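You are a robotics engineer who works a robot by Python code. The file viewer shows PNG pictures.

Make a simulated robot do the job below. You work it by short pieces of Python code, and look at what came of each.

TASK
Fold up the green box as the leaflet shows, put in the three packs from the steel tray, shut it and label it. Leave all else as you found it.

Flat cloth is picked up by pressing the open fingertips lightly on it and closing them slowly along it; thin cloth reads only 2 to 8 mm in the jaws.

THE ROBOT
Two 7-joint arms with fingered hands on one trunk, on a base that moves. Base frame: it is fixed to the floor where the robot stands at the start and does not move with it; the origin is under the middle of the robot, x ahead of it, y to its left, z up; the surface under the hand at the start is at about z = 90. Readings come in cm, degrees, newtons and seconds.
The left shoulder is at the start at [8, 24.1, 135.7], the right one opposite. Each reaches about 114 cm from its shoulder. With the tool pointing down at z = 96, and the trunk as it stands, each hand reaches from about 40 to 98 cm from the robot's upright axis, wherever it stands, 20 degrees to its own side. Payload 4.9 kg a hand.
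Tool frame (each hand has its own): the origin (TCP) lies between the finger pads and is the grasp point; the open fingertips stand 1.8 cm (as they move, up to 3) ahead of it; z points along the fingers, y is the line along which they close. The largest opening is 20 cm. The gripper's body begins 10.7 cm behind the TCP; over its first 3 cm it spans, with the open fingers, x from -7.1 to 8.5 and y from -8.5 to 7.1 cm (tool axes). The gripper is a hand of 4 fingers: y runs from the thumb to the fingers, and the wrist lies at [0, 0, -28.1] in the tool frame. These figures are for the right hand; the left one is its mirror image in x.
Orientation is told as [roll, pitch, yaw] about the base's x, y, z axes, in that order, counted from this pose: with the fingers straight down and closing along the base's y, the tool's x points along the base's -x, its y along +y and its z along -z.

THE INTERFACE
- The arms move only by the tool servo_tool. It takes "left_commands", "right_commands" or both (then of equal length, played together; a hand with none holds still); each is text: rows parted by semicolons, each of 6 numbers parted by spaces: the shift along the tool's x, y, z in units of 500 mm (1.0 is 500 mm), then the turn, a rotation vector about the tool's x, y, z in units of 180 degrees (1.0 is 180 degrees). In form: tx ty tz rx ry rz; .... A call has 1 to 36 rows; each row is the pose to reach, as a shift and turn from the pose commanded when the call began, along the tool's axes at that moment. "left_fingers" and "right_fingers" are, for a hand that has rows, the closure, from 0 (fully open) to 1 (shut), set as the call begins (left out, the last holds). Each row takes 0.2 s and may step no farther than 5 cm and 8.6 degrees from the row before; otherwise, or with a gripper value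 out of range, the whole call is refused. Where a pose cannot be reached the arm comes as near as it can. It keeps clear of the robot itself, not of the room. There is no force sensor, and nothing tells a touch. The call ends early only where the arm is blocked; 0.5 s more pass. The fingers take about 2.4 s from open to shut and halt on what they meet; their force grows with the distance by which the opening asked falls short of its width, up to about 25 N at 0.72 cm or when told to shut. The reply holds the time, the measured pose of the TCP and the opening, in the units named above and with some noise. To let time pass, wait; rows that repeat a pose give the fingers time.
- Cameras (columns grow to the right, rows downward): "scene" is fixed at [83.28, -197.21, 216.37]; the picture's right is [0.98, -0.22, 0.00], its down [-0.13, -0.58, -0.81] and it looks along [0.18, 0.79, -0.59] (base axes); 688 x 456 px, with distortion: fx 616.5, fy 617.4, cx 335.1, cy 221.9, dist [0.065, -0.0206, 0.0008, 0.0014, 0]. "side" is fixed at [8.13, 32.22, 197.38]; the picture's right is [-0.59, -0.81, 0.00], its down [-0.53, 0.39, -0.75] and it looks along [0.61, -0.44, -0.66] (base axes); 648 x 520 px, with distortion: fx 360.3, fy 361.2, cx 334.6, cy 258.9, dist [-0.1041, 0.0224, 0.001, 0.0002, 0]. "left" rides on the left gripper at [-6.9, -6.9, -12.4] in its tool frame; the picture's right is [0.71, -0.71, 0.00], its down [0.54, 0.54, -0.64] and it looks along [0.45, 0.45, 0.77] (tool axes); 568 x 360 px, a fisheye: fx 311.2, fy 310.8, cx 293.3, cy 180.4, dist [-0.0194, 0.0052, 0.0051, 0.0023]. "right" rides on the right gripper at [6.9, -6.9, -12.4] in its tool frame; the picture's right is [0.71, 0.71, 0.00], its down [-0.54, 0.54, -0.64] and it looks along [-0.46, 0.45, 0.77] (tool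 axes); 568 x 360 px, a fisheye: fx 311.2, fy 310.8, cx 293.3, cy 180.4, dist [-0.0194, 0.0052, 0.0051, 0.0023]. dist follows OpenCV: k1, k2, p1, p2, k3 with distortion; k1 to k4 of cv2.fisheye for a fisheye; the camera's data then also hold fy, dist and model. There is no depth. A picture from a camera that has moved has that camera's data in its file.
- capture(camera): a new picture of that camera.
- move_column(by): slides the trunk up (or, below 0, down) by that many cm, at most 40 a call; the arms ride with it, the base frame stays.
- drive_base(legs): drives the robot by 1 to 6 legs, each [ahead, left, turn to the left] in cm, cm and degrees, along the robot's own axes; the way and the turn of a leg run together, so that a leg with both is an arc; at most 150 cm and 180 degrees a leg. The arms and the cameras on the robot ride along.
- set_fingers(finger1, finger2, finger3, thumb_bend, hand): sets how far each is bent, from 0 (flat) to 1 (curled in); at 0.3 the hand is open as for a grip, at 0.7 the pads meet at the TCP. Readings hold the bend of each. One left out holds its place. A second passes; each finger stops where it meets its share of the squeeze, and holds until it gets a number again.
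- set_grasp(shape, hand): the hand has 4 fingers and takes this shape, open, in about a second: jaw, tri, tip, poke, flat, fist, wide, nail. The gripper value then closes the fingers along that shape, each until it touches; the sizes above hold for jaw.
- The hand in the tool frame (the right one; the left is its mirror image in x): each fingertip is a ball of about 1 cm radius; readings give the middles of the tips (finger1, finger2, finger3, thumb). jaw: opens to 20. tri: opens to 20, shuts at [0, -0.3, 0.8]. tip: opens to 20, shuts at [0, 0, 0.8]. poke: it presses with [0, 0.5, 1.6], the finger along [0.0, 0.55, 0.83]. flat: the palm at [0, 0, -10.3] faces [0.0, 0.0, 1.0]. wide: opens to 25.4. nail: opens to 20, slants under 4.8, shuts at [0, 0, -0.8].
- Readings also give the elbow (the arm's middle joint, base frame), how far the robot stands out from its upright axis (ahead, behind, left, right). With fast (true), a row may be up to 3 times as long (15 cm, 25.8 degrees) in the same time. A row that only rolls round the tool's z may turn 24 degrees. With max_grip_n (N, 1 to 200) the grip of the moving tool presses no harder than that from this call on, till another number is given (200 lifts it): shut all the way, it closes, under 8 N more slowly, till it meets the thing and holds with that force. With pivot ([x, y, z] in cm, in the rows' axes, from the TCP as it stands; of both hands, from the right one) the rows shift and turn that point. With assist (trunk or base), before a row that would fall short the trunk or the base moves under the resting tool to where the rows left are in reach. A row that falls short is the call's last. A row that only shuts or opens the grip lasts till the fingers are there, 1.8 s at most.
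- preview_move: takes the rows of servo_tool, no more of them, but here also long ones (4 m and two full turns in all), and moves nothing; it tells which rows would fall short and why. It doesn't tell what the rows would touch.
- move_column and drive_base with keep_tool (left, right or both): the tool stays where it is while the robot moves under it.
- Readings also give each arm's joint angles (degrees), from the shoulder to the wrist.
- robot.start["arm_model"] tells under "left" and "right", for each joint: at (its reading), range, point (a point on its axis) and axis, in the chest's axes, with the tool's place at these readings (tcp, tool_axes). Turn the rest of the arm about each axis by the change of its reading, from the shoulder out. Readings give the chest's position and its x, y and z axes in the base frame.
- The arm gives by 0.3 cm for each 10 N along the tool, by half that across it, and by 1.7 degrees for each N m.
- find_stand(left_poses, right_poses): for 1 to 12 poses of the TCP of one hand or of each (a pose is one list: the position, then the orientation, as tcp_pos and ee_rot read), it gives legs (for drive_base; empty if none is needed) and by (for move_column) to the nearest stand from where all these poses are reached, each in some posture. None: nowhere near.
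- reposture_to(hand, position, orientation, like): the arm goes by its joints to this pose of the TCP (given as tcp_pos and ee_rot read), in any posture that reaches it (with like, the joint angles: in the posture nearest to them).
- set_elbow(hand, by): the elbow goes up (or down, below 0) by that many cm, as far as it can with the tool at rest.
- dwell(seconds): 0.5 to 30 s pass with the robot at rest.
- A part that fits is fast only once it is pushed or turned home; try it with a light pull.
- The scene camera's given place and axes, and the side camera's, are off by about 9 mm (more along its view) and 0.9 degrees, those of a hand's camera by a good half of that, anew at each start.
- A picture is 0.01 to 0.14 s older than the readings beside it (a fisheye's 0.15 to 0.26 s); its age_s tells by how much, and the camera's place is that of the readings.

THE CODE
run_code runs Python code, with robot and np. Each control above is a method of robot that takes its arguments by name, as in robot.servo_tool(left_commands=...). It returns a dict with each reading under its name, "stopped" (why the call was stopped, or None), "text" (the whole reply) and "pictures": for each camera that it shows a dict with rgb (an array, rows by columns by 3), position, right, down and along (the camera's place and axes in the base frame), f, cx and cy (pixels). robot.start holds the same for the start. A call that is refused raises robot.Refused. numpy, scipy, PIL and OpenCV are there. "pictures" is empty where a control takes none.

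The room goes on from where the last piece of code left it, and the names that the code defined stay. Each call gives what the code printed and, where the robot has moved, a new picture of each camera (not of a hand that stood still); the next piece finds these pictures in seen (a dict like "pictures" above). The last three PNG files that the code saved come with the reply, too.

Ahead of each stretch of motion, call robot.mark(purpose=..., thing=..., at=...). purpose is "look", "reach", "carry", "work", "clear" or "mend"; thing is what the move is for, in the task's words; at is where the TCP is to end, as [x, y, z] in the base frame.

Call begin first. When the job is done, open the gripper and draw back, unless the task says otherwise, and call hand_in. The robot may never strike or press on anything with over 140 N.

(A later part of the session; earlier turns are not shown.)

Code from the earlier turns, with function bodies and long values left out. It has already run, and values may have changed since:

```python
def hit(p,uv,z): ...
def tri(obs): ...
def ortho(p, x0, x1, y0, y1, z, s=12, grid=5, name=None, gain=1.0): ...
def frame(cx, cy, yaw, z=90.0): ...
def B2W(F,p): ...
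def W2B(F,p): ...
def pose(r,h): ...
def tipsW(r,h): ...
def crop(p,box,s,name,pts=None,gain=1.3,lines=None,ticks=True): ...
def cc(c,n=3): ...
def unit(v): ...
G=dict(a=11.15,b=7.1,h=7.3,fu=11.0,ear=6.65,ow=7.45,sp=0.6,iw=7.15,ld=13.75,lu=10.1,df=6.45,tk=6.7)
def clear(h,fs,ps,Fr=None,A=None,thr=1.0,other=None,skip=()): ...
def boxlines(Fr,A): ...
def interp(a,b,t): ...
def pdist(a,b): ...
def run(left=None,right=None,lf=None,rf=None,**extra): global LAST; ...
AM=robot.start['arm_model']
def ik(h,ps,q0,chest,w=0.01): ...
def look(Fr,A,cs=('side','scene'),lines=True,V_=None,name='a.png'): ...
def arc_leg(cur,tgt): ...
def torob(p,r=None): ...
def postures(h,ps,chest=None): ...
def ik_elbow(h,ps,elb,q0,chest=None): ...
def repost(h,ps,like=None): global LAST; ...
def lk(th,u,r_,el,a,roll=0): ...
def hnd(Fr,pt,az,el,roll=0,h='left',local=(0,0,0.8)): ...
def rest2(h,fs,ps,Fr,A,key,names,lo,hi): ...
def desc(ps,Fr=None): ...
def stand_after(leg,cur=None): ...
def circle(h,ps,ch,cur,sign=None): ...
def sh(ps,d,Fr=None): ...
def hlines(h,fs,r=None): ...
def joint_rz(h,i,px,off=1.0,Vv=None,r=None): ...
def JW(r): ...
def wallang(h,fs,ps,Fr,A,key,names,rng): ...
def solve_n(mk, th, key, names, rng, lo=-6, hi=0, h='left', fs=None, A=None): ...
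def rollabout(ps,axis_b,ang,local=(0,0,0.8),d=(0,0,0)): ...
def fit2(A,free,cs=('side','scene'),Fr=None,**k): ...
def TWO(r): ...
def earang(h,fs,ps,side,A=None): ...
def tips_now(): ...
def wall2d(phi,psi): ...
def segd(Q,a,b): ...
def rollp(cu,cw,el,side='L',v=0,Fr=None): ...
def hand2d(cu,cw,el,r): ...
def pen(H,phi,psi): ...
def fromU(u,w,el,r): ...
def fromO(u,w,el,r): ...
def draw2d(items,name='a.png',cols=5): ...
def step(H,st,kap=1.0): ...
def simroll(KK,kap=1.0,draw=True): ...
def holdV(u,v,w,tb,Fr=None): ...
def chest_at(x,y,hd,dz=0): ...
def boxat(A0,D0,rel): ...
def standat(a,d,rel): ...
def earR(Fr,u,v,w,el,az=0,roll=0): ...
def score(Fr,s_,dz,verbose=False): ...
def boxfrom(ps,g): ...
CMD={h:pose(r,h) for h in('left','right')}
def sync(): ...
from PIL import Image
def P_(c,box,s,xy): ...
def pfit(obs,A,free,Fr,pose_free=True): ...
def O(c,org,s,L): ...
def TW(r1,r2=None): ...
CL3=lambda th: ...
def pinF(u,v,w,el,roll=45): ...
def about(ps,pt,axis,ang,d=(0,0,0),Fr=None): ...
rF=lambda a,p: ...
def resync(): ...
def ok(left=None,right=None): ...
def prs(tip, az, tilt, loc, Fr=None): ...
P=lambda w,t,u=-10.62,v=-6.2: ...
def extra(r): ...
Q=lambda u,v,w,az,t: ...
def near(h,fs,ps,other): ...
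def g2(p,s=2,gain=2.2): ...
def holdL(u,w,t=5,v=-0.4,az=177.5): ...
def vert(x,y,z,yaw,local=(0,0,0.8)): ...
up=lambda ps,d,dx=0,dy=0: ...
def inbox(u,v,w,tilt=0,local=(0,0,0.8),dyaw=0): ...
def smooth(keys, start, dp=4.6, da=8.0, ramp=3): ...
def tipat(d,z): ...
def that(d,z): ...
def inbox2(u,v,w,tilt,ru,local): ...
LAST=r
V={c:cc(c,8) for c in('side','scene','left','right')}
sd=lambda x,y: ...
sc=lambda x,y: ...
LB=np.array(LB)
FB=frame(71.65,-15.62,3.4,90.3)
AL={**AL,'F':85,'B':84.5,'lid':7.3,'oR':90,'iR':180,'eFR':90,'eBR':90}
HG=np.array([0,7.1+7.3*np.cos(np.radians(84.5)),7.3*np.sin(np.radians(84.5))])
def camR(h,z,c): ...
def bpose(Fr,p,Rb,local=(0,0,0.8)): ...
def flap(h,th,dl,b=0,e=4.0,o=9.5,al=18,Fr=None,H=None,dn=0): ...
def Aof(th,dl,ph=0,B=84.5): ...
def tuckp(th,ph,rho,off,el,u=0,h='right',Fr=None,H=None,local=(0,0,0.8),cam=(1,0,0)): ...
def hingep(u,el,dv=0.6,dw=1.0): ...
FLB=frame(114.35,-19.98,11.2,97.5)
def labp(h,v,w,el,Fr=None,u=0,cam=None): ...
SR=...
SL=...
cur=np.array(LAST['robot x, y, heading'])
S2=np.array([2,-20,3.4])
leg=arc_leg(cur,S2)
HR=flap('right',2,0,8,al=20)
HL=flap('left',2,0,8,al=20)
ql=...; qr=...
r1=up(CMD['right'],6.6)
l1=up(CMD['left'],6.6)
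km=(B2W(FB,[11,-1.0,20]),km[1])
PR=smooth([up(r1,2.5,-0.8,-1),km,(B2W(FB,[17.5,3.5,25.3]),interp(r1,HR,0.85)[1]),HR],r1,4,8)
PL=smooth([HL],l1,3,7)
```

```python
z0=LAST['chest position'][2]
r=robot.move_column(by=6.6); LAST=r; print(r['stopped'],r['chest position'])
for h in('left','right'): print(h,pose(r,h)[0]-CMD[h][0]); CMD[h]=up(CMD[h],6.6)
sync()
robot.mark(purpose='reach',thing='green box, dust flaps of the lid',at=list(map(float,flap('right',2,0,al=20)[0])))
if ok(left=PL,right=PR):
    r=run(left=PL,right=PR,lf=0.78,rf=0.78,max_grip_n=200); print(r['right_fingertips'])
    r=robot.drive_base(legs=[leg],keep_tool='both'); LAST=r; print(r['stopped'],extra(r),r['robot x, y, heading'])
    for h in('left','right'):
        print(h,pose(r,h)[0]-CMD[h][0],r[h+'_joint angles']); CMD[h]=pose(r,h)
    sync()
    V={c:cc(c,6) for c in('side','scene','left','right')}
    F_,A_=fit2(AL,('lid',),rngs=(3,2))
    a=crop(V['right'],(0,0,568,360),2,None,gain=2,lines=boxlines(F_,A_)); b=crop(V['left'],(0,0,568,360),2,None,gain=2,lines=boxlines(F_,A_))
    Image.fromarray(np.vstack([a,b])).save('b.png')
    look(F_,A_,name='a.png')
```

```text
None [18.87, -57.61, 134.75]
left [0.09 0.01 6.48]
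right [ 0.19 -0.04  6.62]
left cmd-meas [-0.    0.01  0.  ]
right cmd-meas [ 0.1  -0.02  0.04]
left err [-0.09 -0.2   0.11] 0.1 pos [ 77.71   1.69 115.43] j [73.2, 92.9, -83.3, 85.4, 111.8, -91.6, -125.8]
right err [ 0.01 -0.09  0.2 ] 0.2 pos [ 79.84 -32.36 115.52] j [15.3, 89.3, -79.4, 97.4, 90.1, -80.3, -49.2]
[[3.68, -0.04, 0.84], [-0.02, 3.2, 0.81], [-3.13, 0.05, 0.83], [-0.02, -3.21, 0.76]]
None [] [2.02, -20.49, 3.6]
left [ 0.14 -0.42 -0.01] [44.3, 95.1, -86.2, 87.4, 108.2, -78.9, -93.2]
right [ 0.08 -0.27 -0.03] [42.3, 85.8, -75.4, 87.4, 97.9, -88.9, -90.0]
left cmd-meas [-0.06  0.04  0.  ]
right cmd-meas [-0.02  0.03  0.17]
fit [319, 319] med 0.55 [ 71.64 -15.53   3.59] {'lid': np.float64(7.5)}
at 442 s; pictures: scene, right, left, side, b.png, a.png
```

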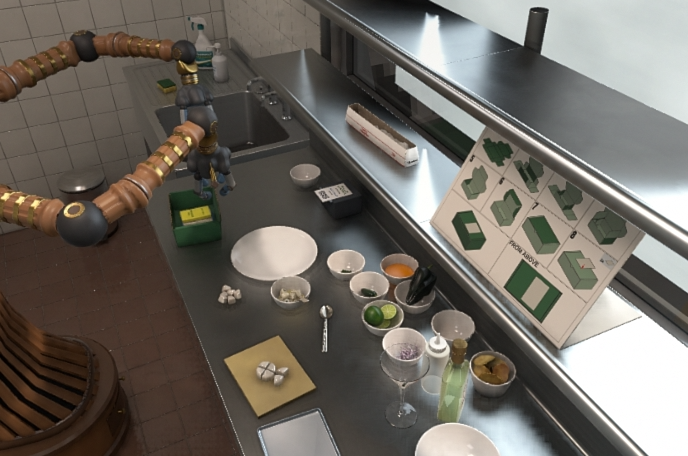

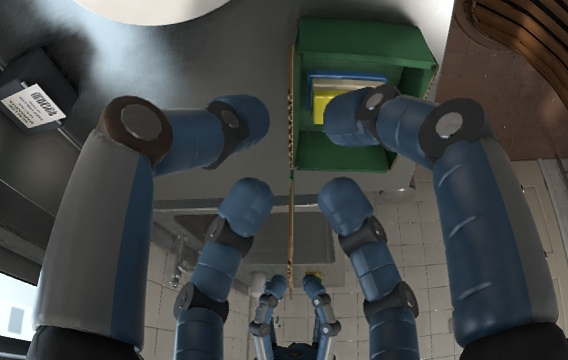

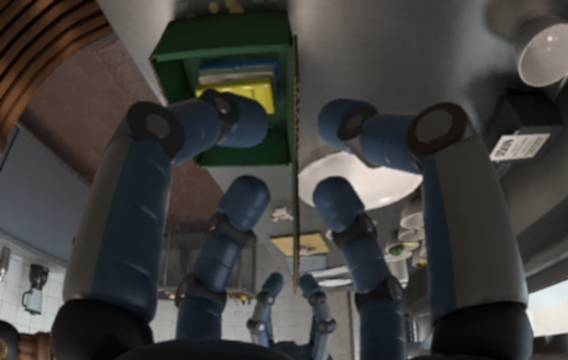

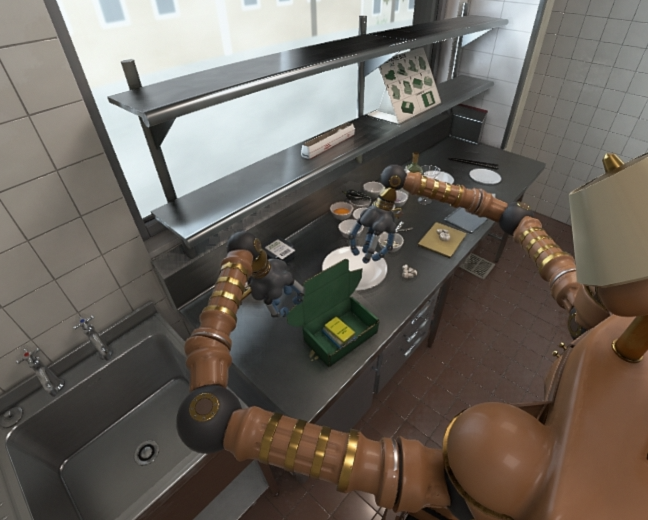

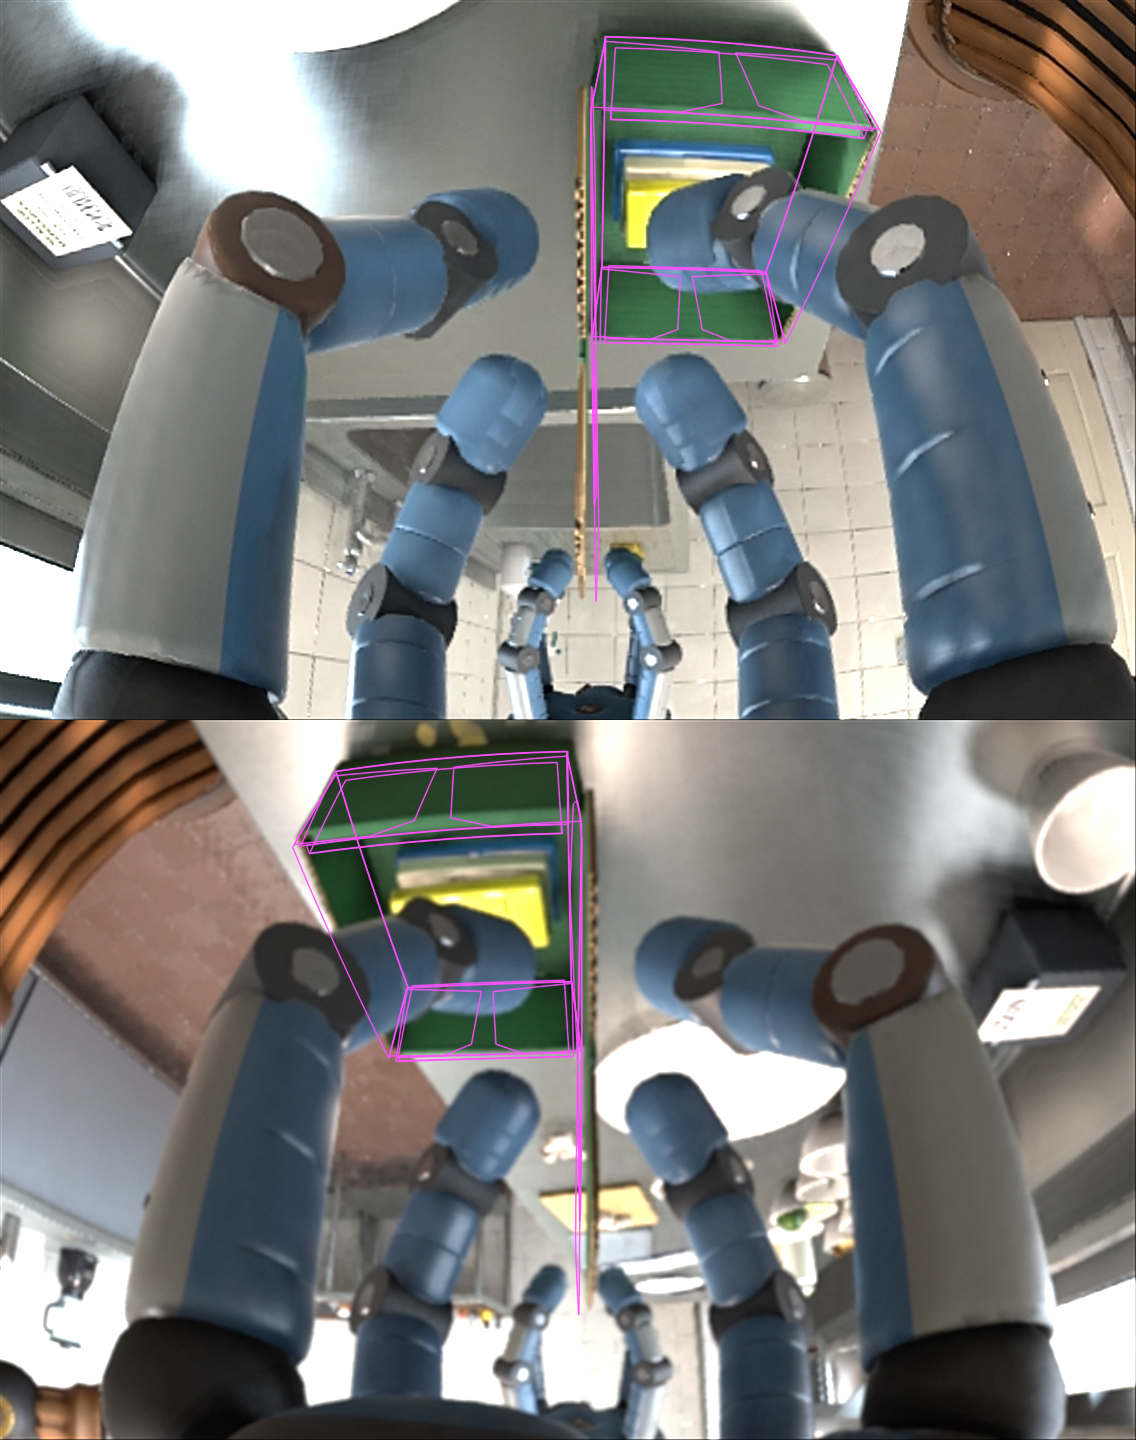

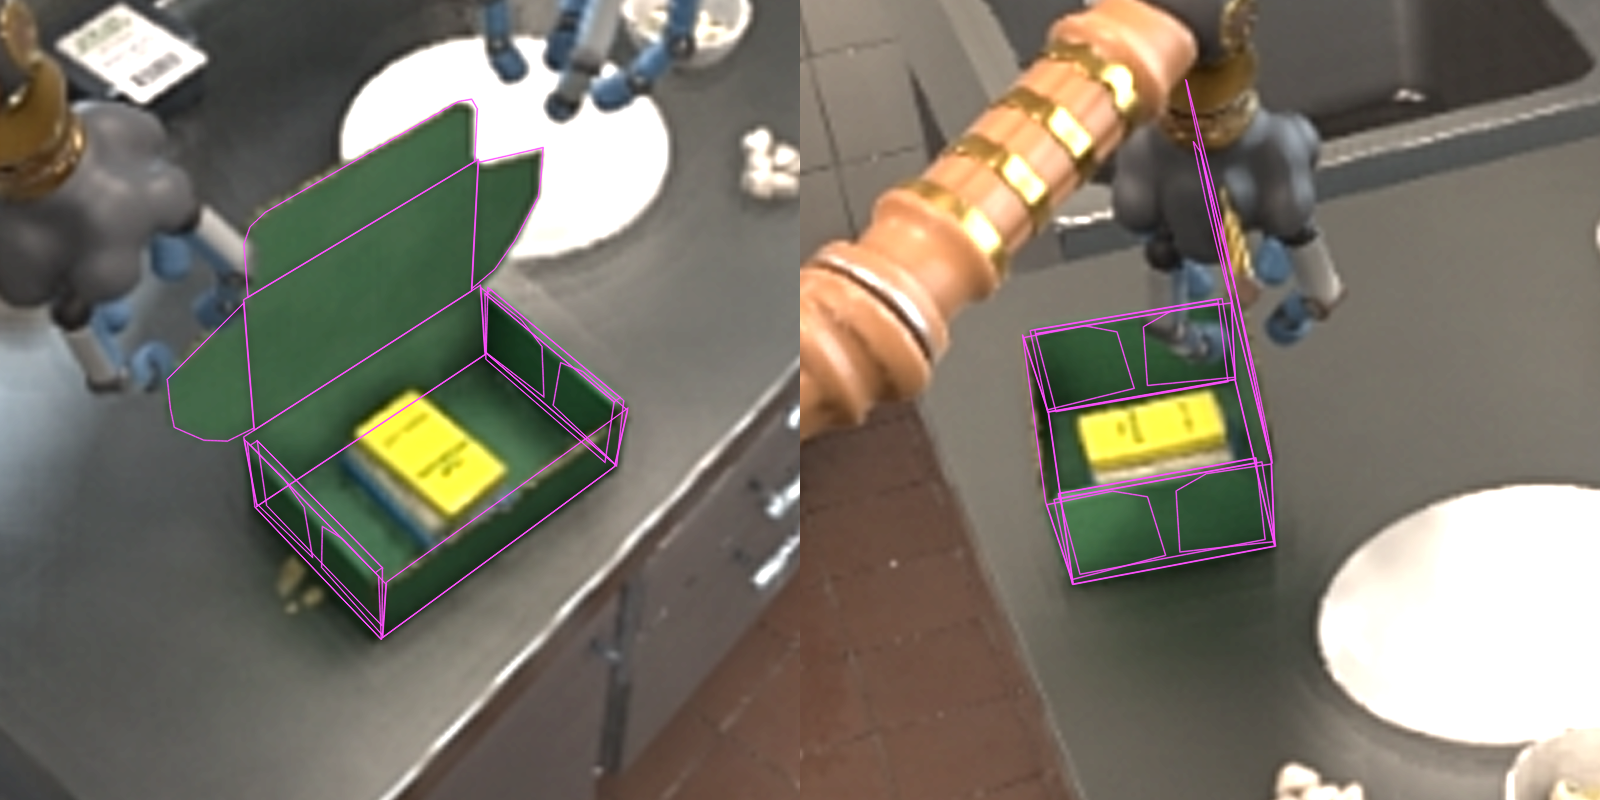

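```python
FB=frame(71.66,-15.56,3.5,90.3); HG=np.array([0,7.83,7.27])
FP=lambda h,th,dl,b=0,**k: flap(h,th,dl,b,al=20,**k)
PR=[FP('right',0.3,0,b) for b in(6.8,4.6,2.2,0.6,0)]; PL=[FP('left',0.3,0,b) for b in(6.8,4.6,2.2,0.6,0)]
if ok(left=PL,right=PR):
    r=run(left=PL,right=PR)
    V={c:cc(c,6) for c in('side','scene','left','right')}
    A0=Aof(0.3,0)
    a=crop(V['right'],(0,0,568,360),2,None,gain=2,lines=boxlines(FB,A0)); b=crop(V['left'],(0,0,568,360),2,None,gain=2,lines=boxlines(FB,A0))
    Image.fromarray(np.vstack([a,b])).save('b.png')
    look(FB,A0,name='a.png',lines=False)
```

```text
left err [-0.    0.13  0.27] 0.2 pos [ 78.54  -0.61 108.09] j [41.6, 90.2, -90.3, 85.9, 104.4, -75.3, -92.6]
right err [-0.07  0.09  0.03] 0.2 pos [ 80.23 -29.34 107.85] j [39.2, 81.1, -79.8, 85.5, 93.9, -84.8, -89.8]
at 445 s; pictures: scene, right, left, side, b.png, a.png
```

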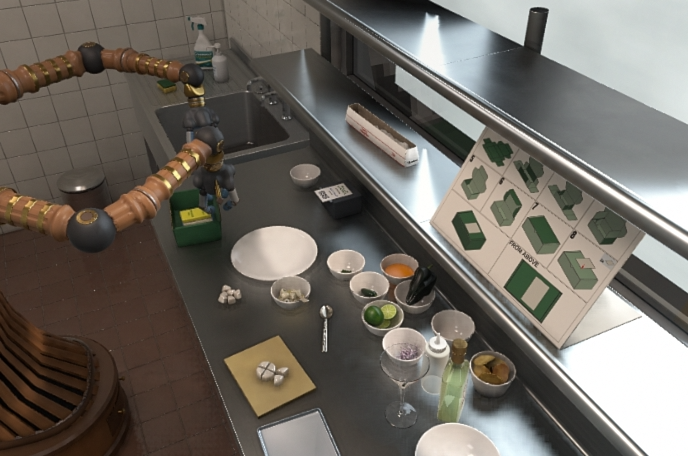

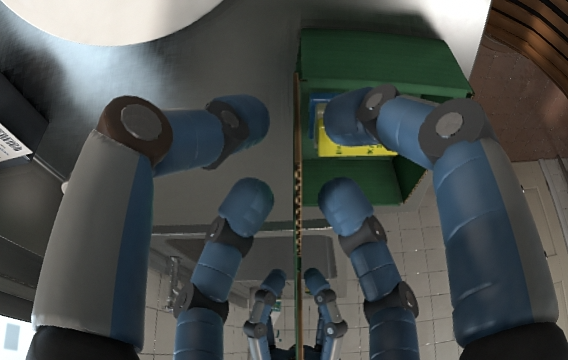

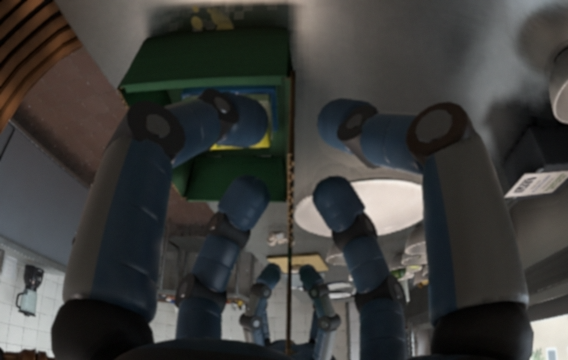

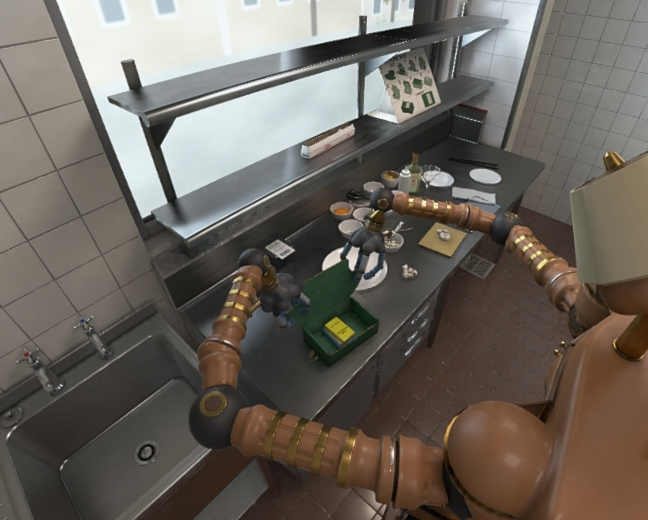

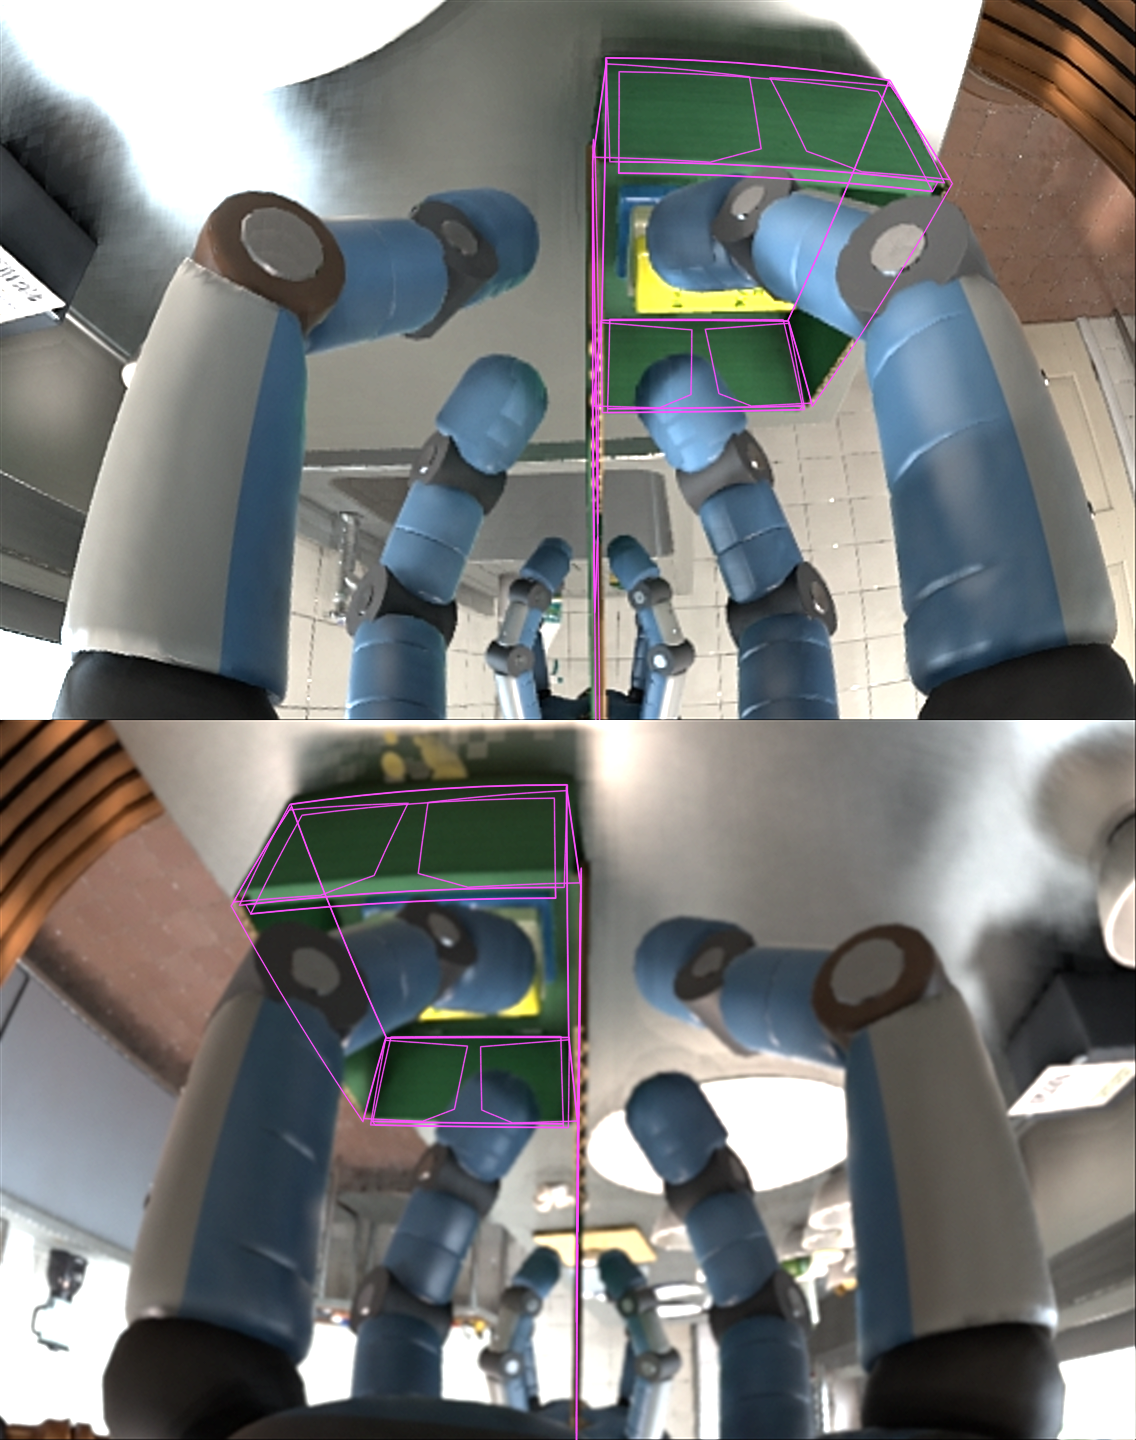

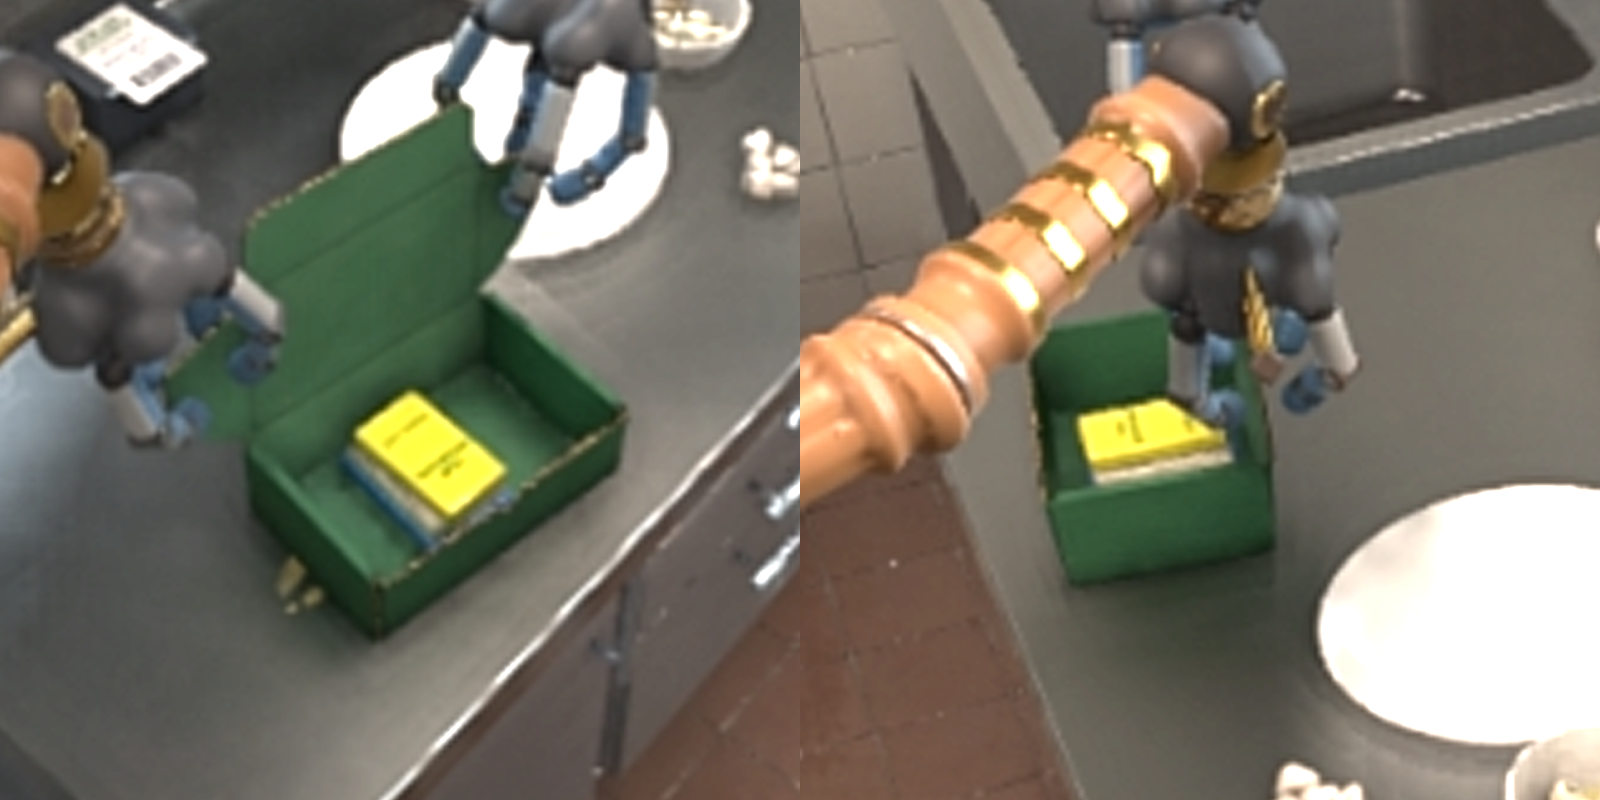

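```python
robot.mark(purpose='work',thing='green box, fold the dust flaps in',at=list(map(float,FP('right',0.3,93)[0])))
r=run(left=[CMD['left']],right=[CMD['right']],lf=1.0,rf=1.0)
def rep(r):
    for h in('left','right'): print(h,r[h+'_fingertips'],r[h+'_gripper_width'],np.round(W2B(FB,tipsW(r,h)),1).tolist())
rep(r)
V={c:cc(c,4) for c in('side','scene','left','right')}
a=crop(V['right'],(0,0,568,360),2,None,gain=2); b=crop(V['left'],(0,0,568,360),2,None,gain=2)
Image.fromarray(np.vstack([a,b])).save('b.png')
```

```text
left err [0.05 0.03 0.09] 0.2 pos [ 78.59  -0.71 107.91] j [41.6, 90.2, -90.3, 86.0, 104.4, -75.3, -92.6]
right err [0.12 0.09 0.02] 0.2 pos [ 80.42 -29.34 107.84] j [39.3, 81.1, -79.8, 85.7, 93.9, -84.8, -89.9]
left [[-1.12, 0.14, 0.67], [-0.11, 1.07, 0.79], [1.15, -0.06, 0.75], [-0.04, -1.02, 0.68]] 0.52 [[-14.8, 6.9, 16.7], [-13.5, 7.0, 17.1], [-13.4, 8.7, 17.2], [-14.9, 8.5, 16.7]]
right [[1.11, 0.1, 0.71], [0.09, 1.1, 0.74], [-1.25, -0.04, 0.64], [0.02, -1.01, 0.69]] 0.54 [[14.7, 7.0, 16.6], [13.4, 7.1, 17.1], [13.3, 8.8, 17.2], [14.7, 8.6, 16.6]]
at 447 s; pictures: scene, right, left, side, b.png
```

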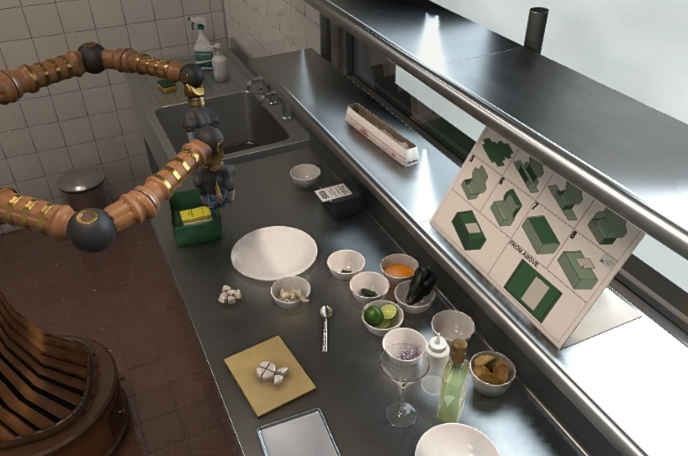

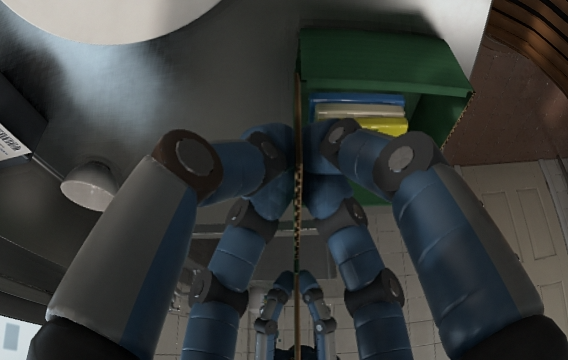

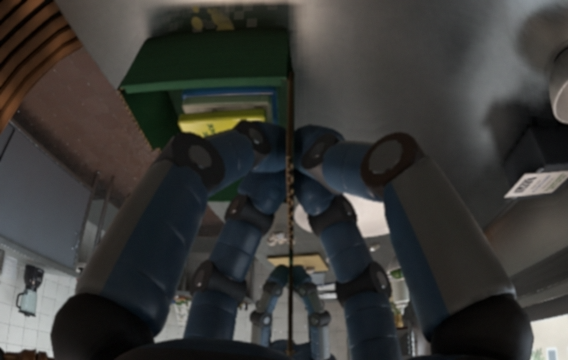

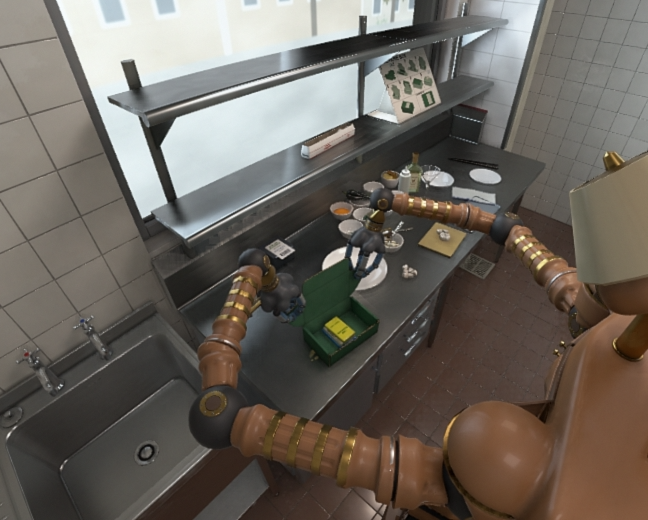

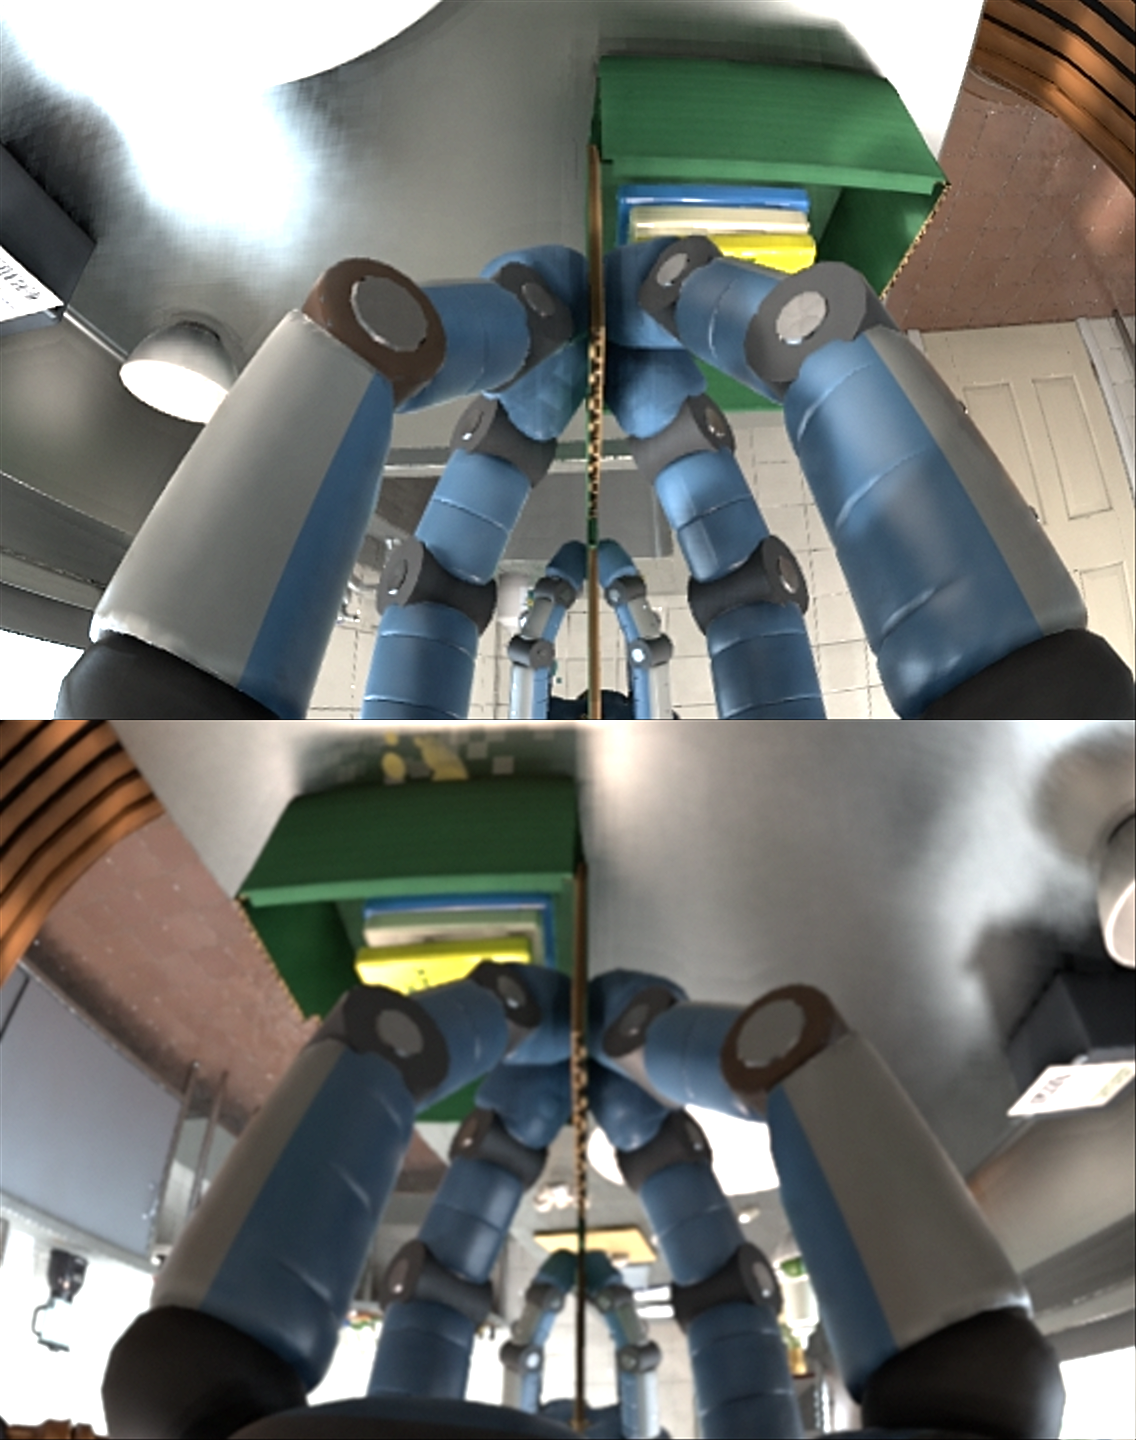

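```python
import inspect
print(CMD)
print(AL)
print(Aof(0,0,0))
```

```text
{'left': (array([ 78.54,  -0.74, 107.82]), array([[ 0.75, -0.67,  0.03],
       [-0.62, -0.71, -0.34],
       [ 0.25,  0.24, -0.94]])), 'right': (array([ 80.3 , -29.43, 107.82]), array([[-0.66, -0.75, -0.02],
       [-0.71,  0.62,  0.34],
       [-0.25,  0.24, -0.94]]))}
{'B': 84.5, 'lid': 7.3, 'F': 85, 'eBL': 90, 'eBR': 90, 'eFL': 90, 'eFR': 90, 'dL': np.float64(2.1961676376010746), 'dR': 0, 'oL': 90, 'iL': 180, 'oR': 90, 'iR': 180}
{'B': 84.5, 'lid': 5.5, 'F': 85, 'eBL': 90, 'eBR': 90, 'eFL': 90, 'eFR': 90, 'dL': 0, 'dR': 0, 'oL': 90, 'iL': 180, 'oR': 90, 'iR': 180, 'tk': 0}
at 447 s; pictures: none, as the robot has not moved
```

```python
V={c:cc(c) for c in ('side','scene')}
from PIL import Image
pl=cc('left',1); pr=cc('right',1)
Image.fromarray(np.vstack([pl['rgb'],pr['rgb']]).astype(np.uint8)).save('h.png')
A0=Aof(0.3,0)
look(FB,A0,name='a.png')
Image.fromarray(V['scene']['rgb'].astype(np.uint8)).save('s.png')
```

```text
at 447 s; pictures: h.png, a.png, s.png
```

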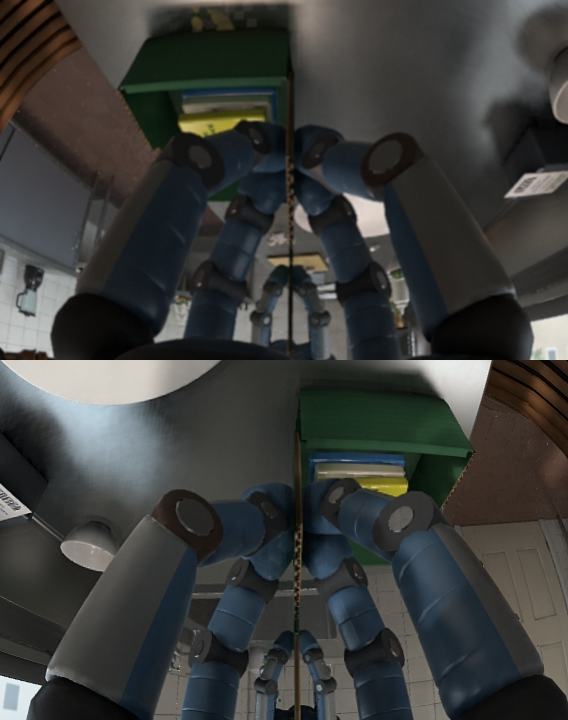

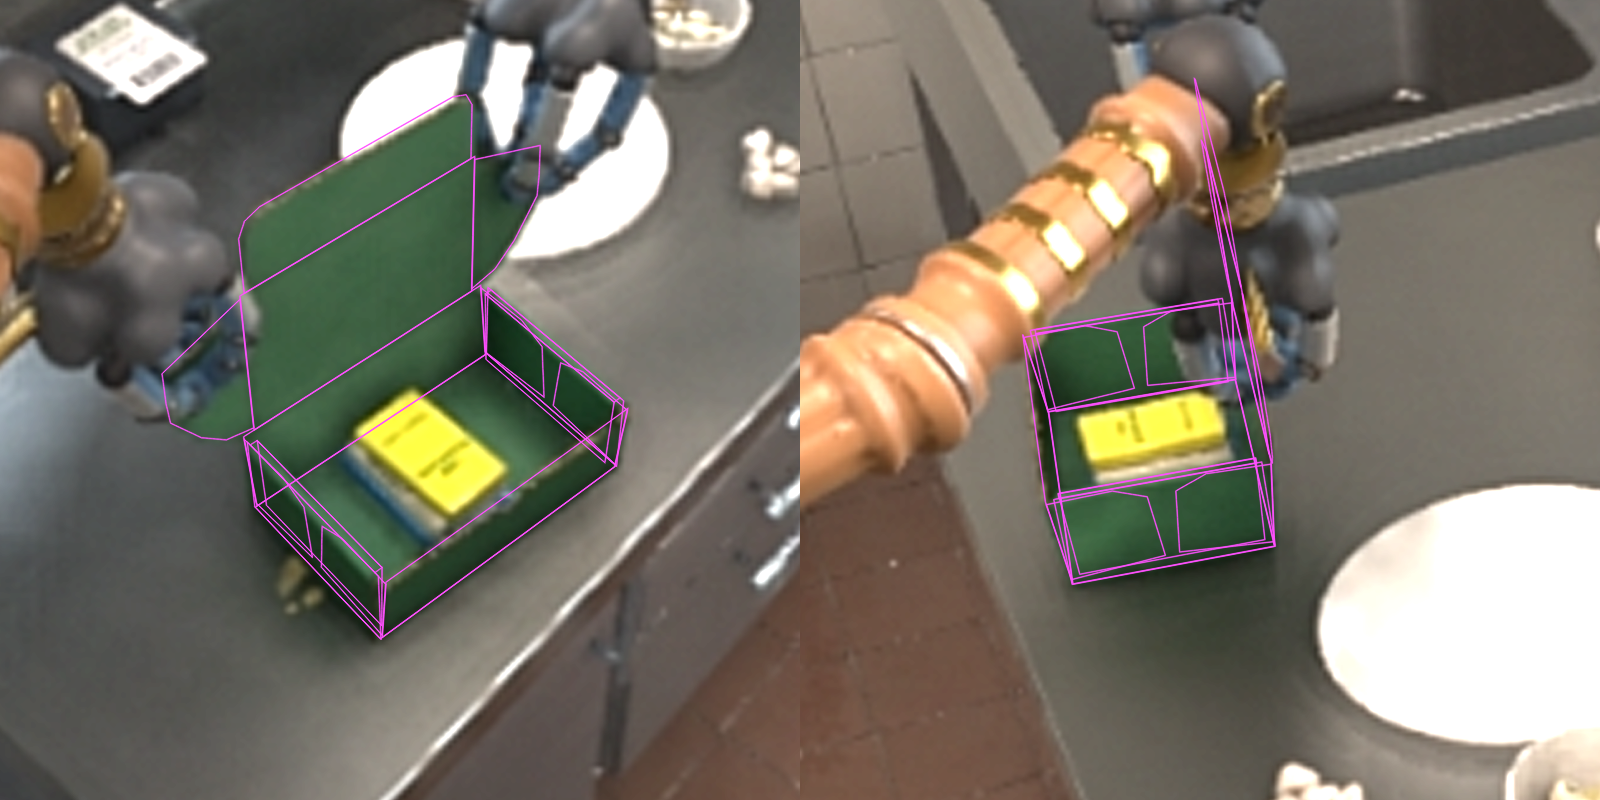

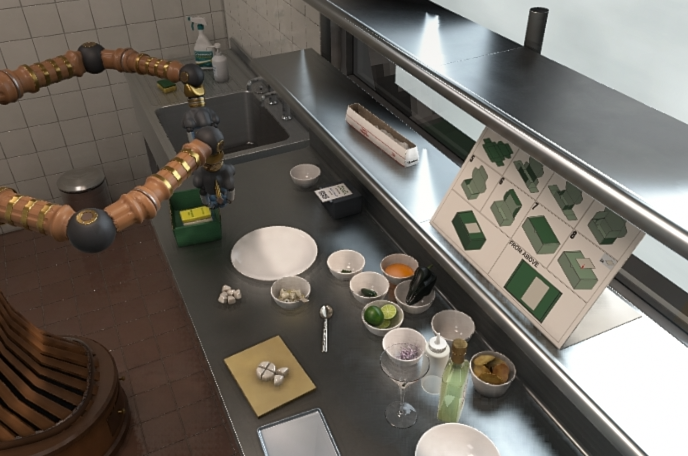

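```python
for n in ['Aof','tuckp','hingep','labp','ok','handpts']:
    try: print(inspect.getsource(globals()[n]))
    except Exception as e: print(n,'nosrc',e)
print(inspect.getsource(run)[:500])
print(G)
Ls={h:[FP(h,0.3,d) for d in np.linspace(0,93,15)[1:]] for h in('left','right')}
print(ok(left=Ls['left'],right=Ls['right']))
```

```text
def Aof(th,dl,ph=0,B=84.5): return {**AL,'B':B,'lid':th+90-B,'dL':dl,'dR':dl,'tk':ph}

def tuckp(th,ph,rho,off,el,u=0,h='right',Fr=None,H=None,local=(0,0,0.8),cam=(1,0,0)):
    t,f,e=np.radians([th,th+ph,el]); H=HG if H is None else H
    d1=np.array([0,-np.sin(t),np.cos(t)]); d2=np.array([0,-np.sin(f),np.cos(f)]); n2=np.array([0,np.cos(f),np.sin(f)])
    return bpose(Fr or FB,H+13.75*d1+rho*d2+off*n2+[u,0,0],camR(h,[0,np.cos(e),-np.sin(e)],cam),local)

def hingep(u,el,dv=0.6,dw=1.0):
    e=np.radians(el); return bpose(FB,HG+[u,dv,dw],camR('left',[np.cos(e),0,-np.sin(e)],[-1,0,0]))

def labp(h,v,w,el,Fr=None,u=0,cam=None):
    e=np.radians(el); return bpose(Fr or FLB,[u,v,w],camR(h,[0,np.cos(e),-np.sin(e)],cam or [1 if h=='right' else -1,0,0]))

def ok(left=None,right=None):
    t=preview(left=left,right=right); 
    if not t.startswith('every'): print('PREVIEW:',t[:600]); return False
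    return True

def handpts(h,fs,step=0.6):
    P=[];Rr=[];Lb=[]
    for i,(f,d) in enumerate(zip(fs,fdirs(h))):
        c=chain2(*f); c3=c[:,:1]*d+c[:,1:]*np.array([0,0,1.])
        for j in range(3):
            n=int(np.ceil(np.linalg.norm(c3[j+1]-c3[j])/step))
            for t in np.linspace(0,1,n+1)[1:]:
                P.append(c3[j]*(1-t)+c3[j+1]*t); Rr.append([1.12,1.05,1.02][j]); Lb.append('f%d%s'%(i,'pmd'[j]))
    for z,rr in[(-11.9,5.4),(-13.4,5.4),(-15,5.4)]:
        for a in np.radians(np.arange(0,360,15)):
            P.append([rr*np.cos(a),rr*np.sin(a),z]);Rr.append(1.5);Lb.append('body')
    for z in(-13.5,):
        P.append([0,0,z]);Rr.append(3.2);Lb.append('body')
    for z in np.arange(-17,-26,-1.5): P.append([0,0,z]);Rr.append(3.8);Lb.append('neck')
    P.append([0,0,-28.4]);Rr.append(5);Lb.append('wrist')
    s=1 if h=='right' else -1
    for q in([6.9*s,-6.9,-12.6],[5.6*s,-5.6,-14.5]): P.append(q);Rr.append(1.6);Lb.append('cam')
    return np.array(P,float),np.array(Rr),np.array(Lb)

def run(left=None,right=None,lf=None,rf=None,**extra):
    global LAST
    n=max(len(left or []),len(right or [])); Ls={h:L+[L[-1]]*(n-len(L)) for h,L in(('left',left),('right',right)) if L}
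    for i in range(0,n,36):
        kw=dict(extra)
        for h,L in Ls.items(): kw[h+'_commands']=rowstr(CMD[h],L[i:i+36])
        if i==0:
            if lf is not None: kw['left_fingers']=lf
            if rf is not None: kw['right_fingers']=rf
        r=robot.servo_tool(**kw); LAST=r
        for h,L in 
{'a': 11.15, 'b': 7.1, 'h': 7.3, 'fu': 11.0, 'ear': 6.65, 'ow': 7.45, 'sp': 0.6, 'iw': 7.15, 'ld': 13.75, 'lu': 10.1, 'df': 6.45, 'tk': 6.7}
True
at 447 s; pictures: scene, side
```

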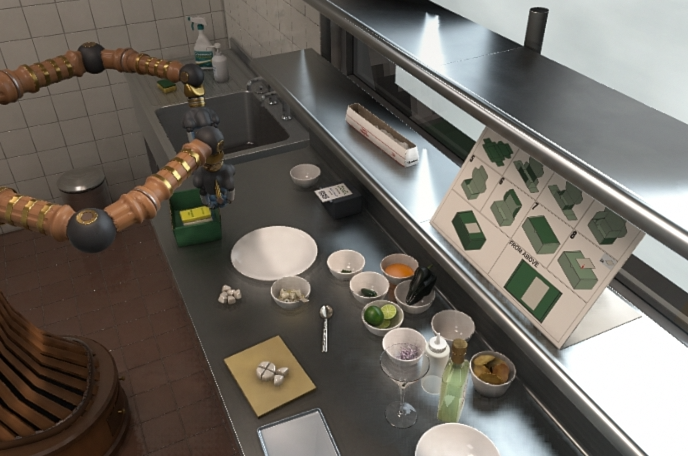

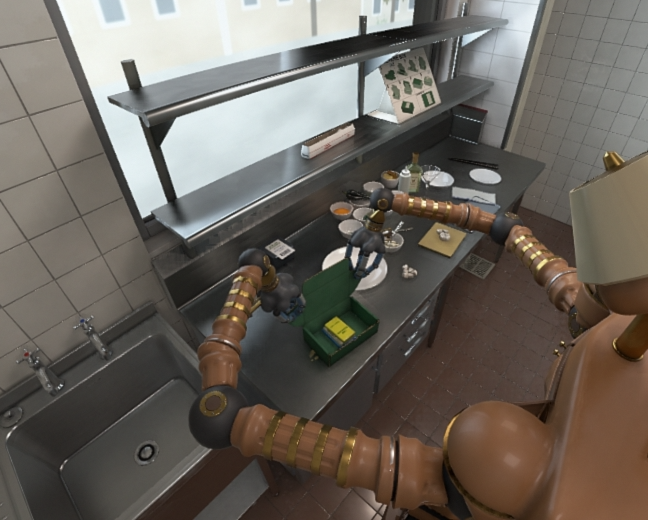

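```python
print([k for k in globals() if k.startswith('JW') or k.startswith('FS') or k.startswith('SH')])
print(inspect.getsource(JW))
fs=JW(1.0)
for th,d in [(0.3,0),(0.3,30),(0.3,60),(0.3,93),(0.3,100),(15,93),(30,93),(45,93)]:
    A=Aof(th,d)
    print(th,d,[clear(h,fs,FP(h,th,d),FB,A,thr=1.5,skip=('dL','dR'),other=('right',fs,FP('right',th,d)) if h=='left' else None) for h in('left','right')])
```

```text
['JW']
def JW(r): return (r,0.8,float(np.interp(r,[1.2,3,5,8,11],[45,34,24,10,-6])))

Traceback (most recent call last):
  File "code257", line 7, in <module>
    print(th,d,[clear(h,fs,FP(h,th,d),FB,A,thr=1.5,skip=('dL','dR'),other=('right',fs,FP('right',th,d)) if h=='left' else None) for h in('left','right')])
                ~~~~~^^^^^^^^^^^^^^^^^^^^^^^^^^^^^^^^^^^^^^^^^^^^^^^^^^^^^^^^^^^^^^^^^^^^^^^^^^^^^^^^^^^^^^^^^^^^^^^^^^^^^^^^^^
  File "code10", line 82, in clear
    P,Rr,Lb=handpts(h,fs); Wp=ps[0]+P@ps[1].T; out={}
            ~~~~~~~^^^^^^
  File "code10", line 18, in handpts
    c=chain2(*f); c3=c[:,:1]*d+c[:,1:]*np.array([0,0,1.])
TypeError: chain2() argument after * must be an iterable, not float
at 447 s; pictures: none, as the robot has not moved
```

```python
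fs=[JW(1.0)]*4
for th,d in [(0.3,0),(0.3,30),(0.3,60),(0.3,93),(0.3,100),(15,93),(30,93),(45,93),(50,93)]:
    A=Aof(th,d)
    print(th,d,[clear(h,fs,FP(h,th,d),FB,A,thr=1.5,skip=('dL','dR'),other=('right',fs,FP('right',th,d)) if h=='left' else None) for h in('left','right')])
```

```text
0.3 0 [{}, {}]
0.3 30 [{}, {}]
0.3 60 [{}, {}]
0.3 93 [{'lid': (1.41, 'f1m'), 'tk': (1.28, 'f1p')}, {'lid': (1.41, 'f1m'), 'tk': (1.28, 'f1p')}]
0.3 100 [{'lid': (1.05, 'f1m'), 'tk': (0.83, 'f1p'), 'hand': (3.2, 'body')}, {'lid': (1.05, 'f1m'), 'tk': (0.83, 'f1p')}]
15 93 [{'lid': (1.41, 'f1m'), 'tk': (1.28, 'f1p')}, {'lid': (1.41, 'f1m'), 'tk': (1.28, 'f1p')}]
30 93 [{'lid': (1.41, 'f1m'), 'tk': (1.28, 'f1p')}, {'lid': (1.41, 'f1m'), 'tk': (1.28, 'f1p')}]
45 93 [{'lid': (1.41, 'f1m'), 'tk': (1.29, 'f1p')}, {'lid': (1.41, 'f1m'), 'tk': (1.29, 'f1p')}]
50 93 [{'F': (0.72, 'f0p'), 'eFL': (0.87, 'f3m'), 'lid': (1.41, 'f1m'), 'tk': (1.29, 'f1p'), 'oL': (0.51, 'f3m'), 'sL': (0.51, 'f3m'), 'iL': (0.83, 'f3d')}, {'F': (0.72, 'f0p'), 'eFR': (0.87, 'f3m'), 'lid': (1.41, 'f1m'), 'tk': (1.29, 'f1p'), 'oR': (0.51, 'f3m'), 'sR': (0.51, 'f3m'), 'iR': (0.83, 'f3d')}]
at 447 s; pictures: none, as the robot has not moved
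```

```python
robot.mark(purpose='work',thing='dust flaps of the green box lid',at=FP('right',0.3,93)[0].tolist())
ds=[3,8,14,21,28,35,42,48,52,55]
Ls={h:[FP(h,0.3,d) for d in ds] for h in('left','right')}
if ok(left=Ls['left'],right=Ls['right']):
    r=run(left=Ls['left'],right=Ls['right']); rep(r); print(extra(r))
V={c:cc(c) for c in ('side','scene')}
pl=cc('left',1); pr=cc('right',1)
Image.fromarray(np.vstack([pl['rgb'],pr['rgb']]).astype(np.uint8)).save('h.png')
look(FB,Aof(0.3,55),name='a.png')
```

```text
left err [-0.11  0.01  0.13] 0.4 pos [ 75.05  -2.76 107.93] j [45.2, 98.0, -96.9, 107.5, 85.2, -63.2, -15.7]
right err [-0.01 -0.09  0.08] 0.2 pos [ 76.68 -27.92 107.88] j [43.7, 81.8, -83.7, 107.0, 74.3, -80.3, -17.6]
left [[-1.12, 0.14, 0.67], [-0.09, 1.16, 0.72], [0.98, -0.03, 0.8], [0.02, -1.08, 0.76]] 0.52 [[-12.1, 3.3, 16.8], [-11.3, 4.4, 17.2], [-12.6, 5.3, 17.1], [-13.5, 4.3, 16.7]]
right [[1.08, 0.06, 0.84], [0.09, 1.1, 0.74], [-0.97, -0.18, 0.53], [0.0, -1.14, 0.79]] 0.48 [[12.2, 3.5, 16.5], [11.4, 4.5, 17.1], [12.9, 5.3, 17.3], [13.6, 4.3, 16.6]]
[]
at 449 s; pictures: scene, right, left, side, h.png, a.png
```

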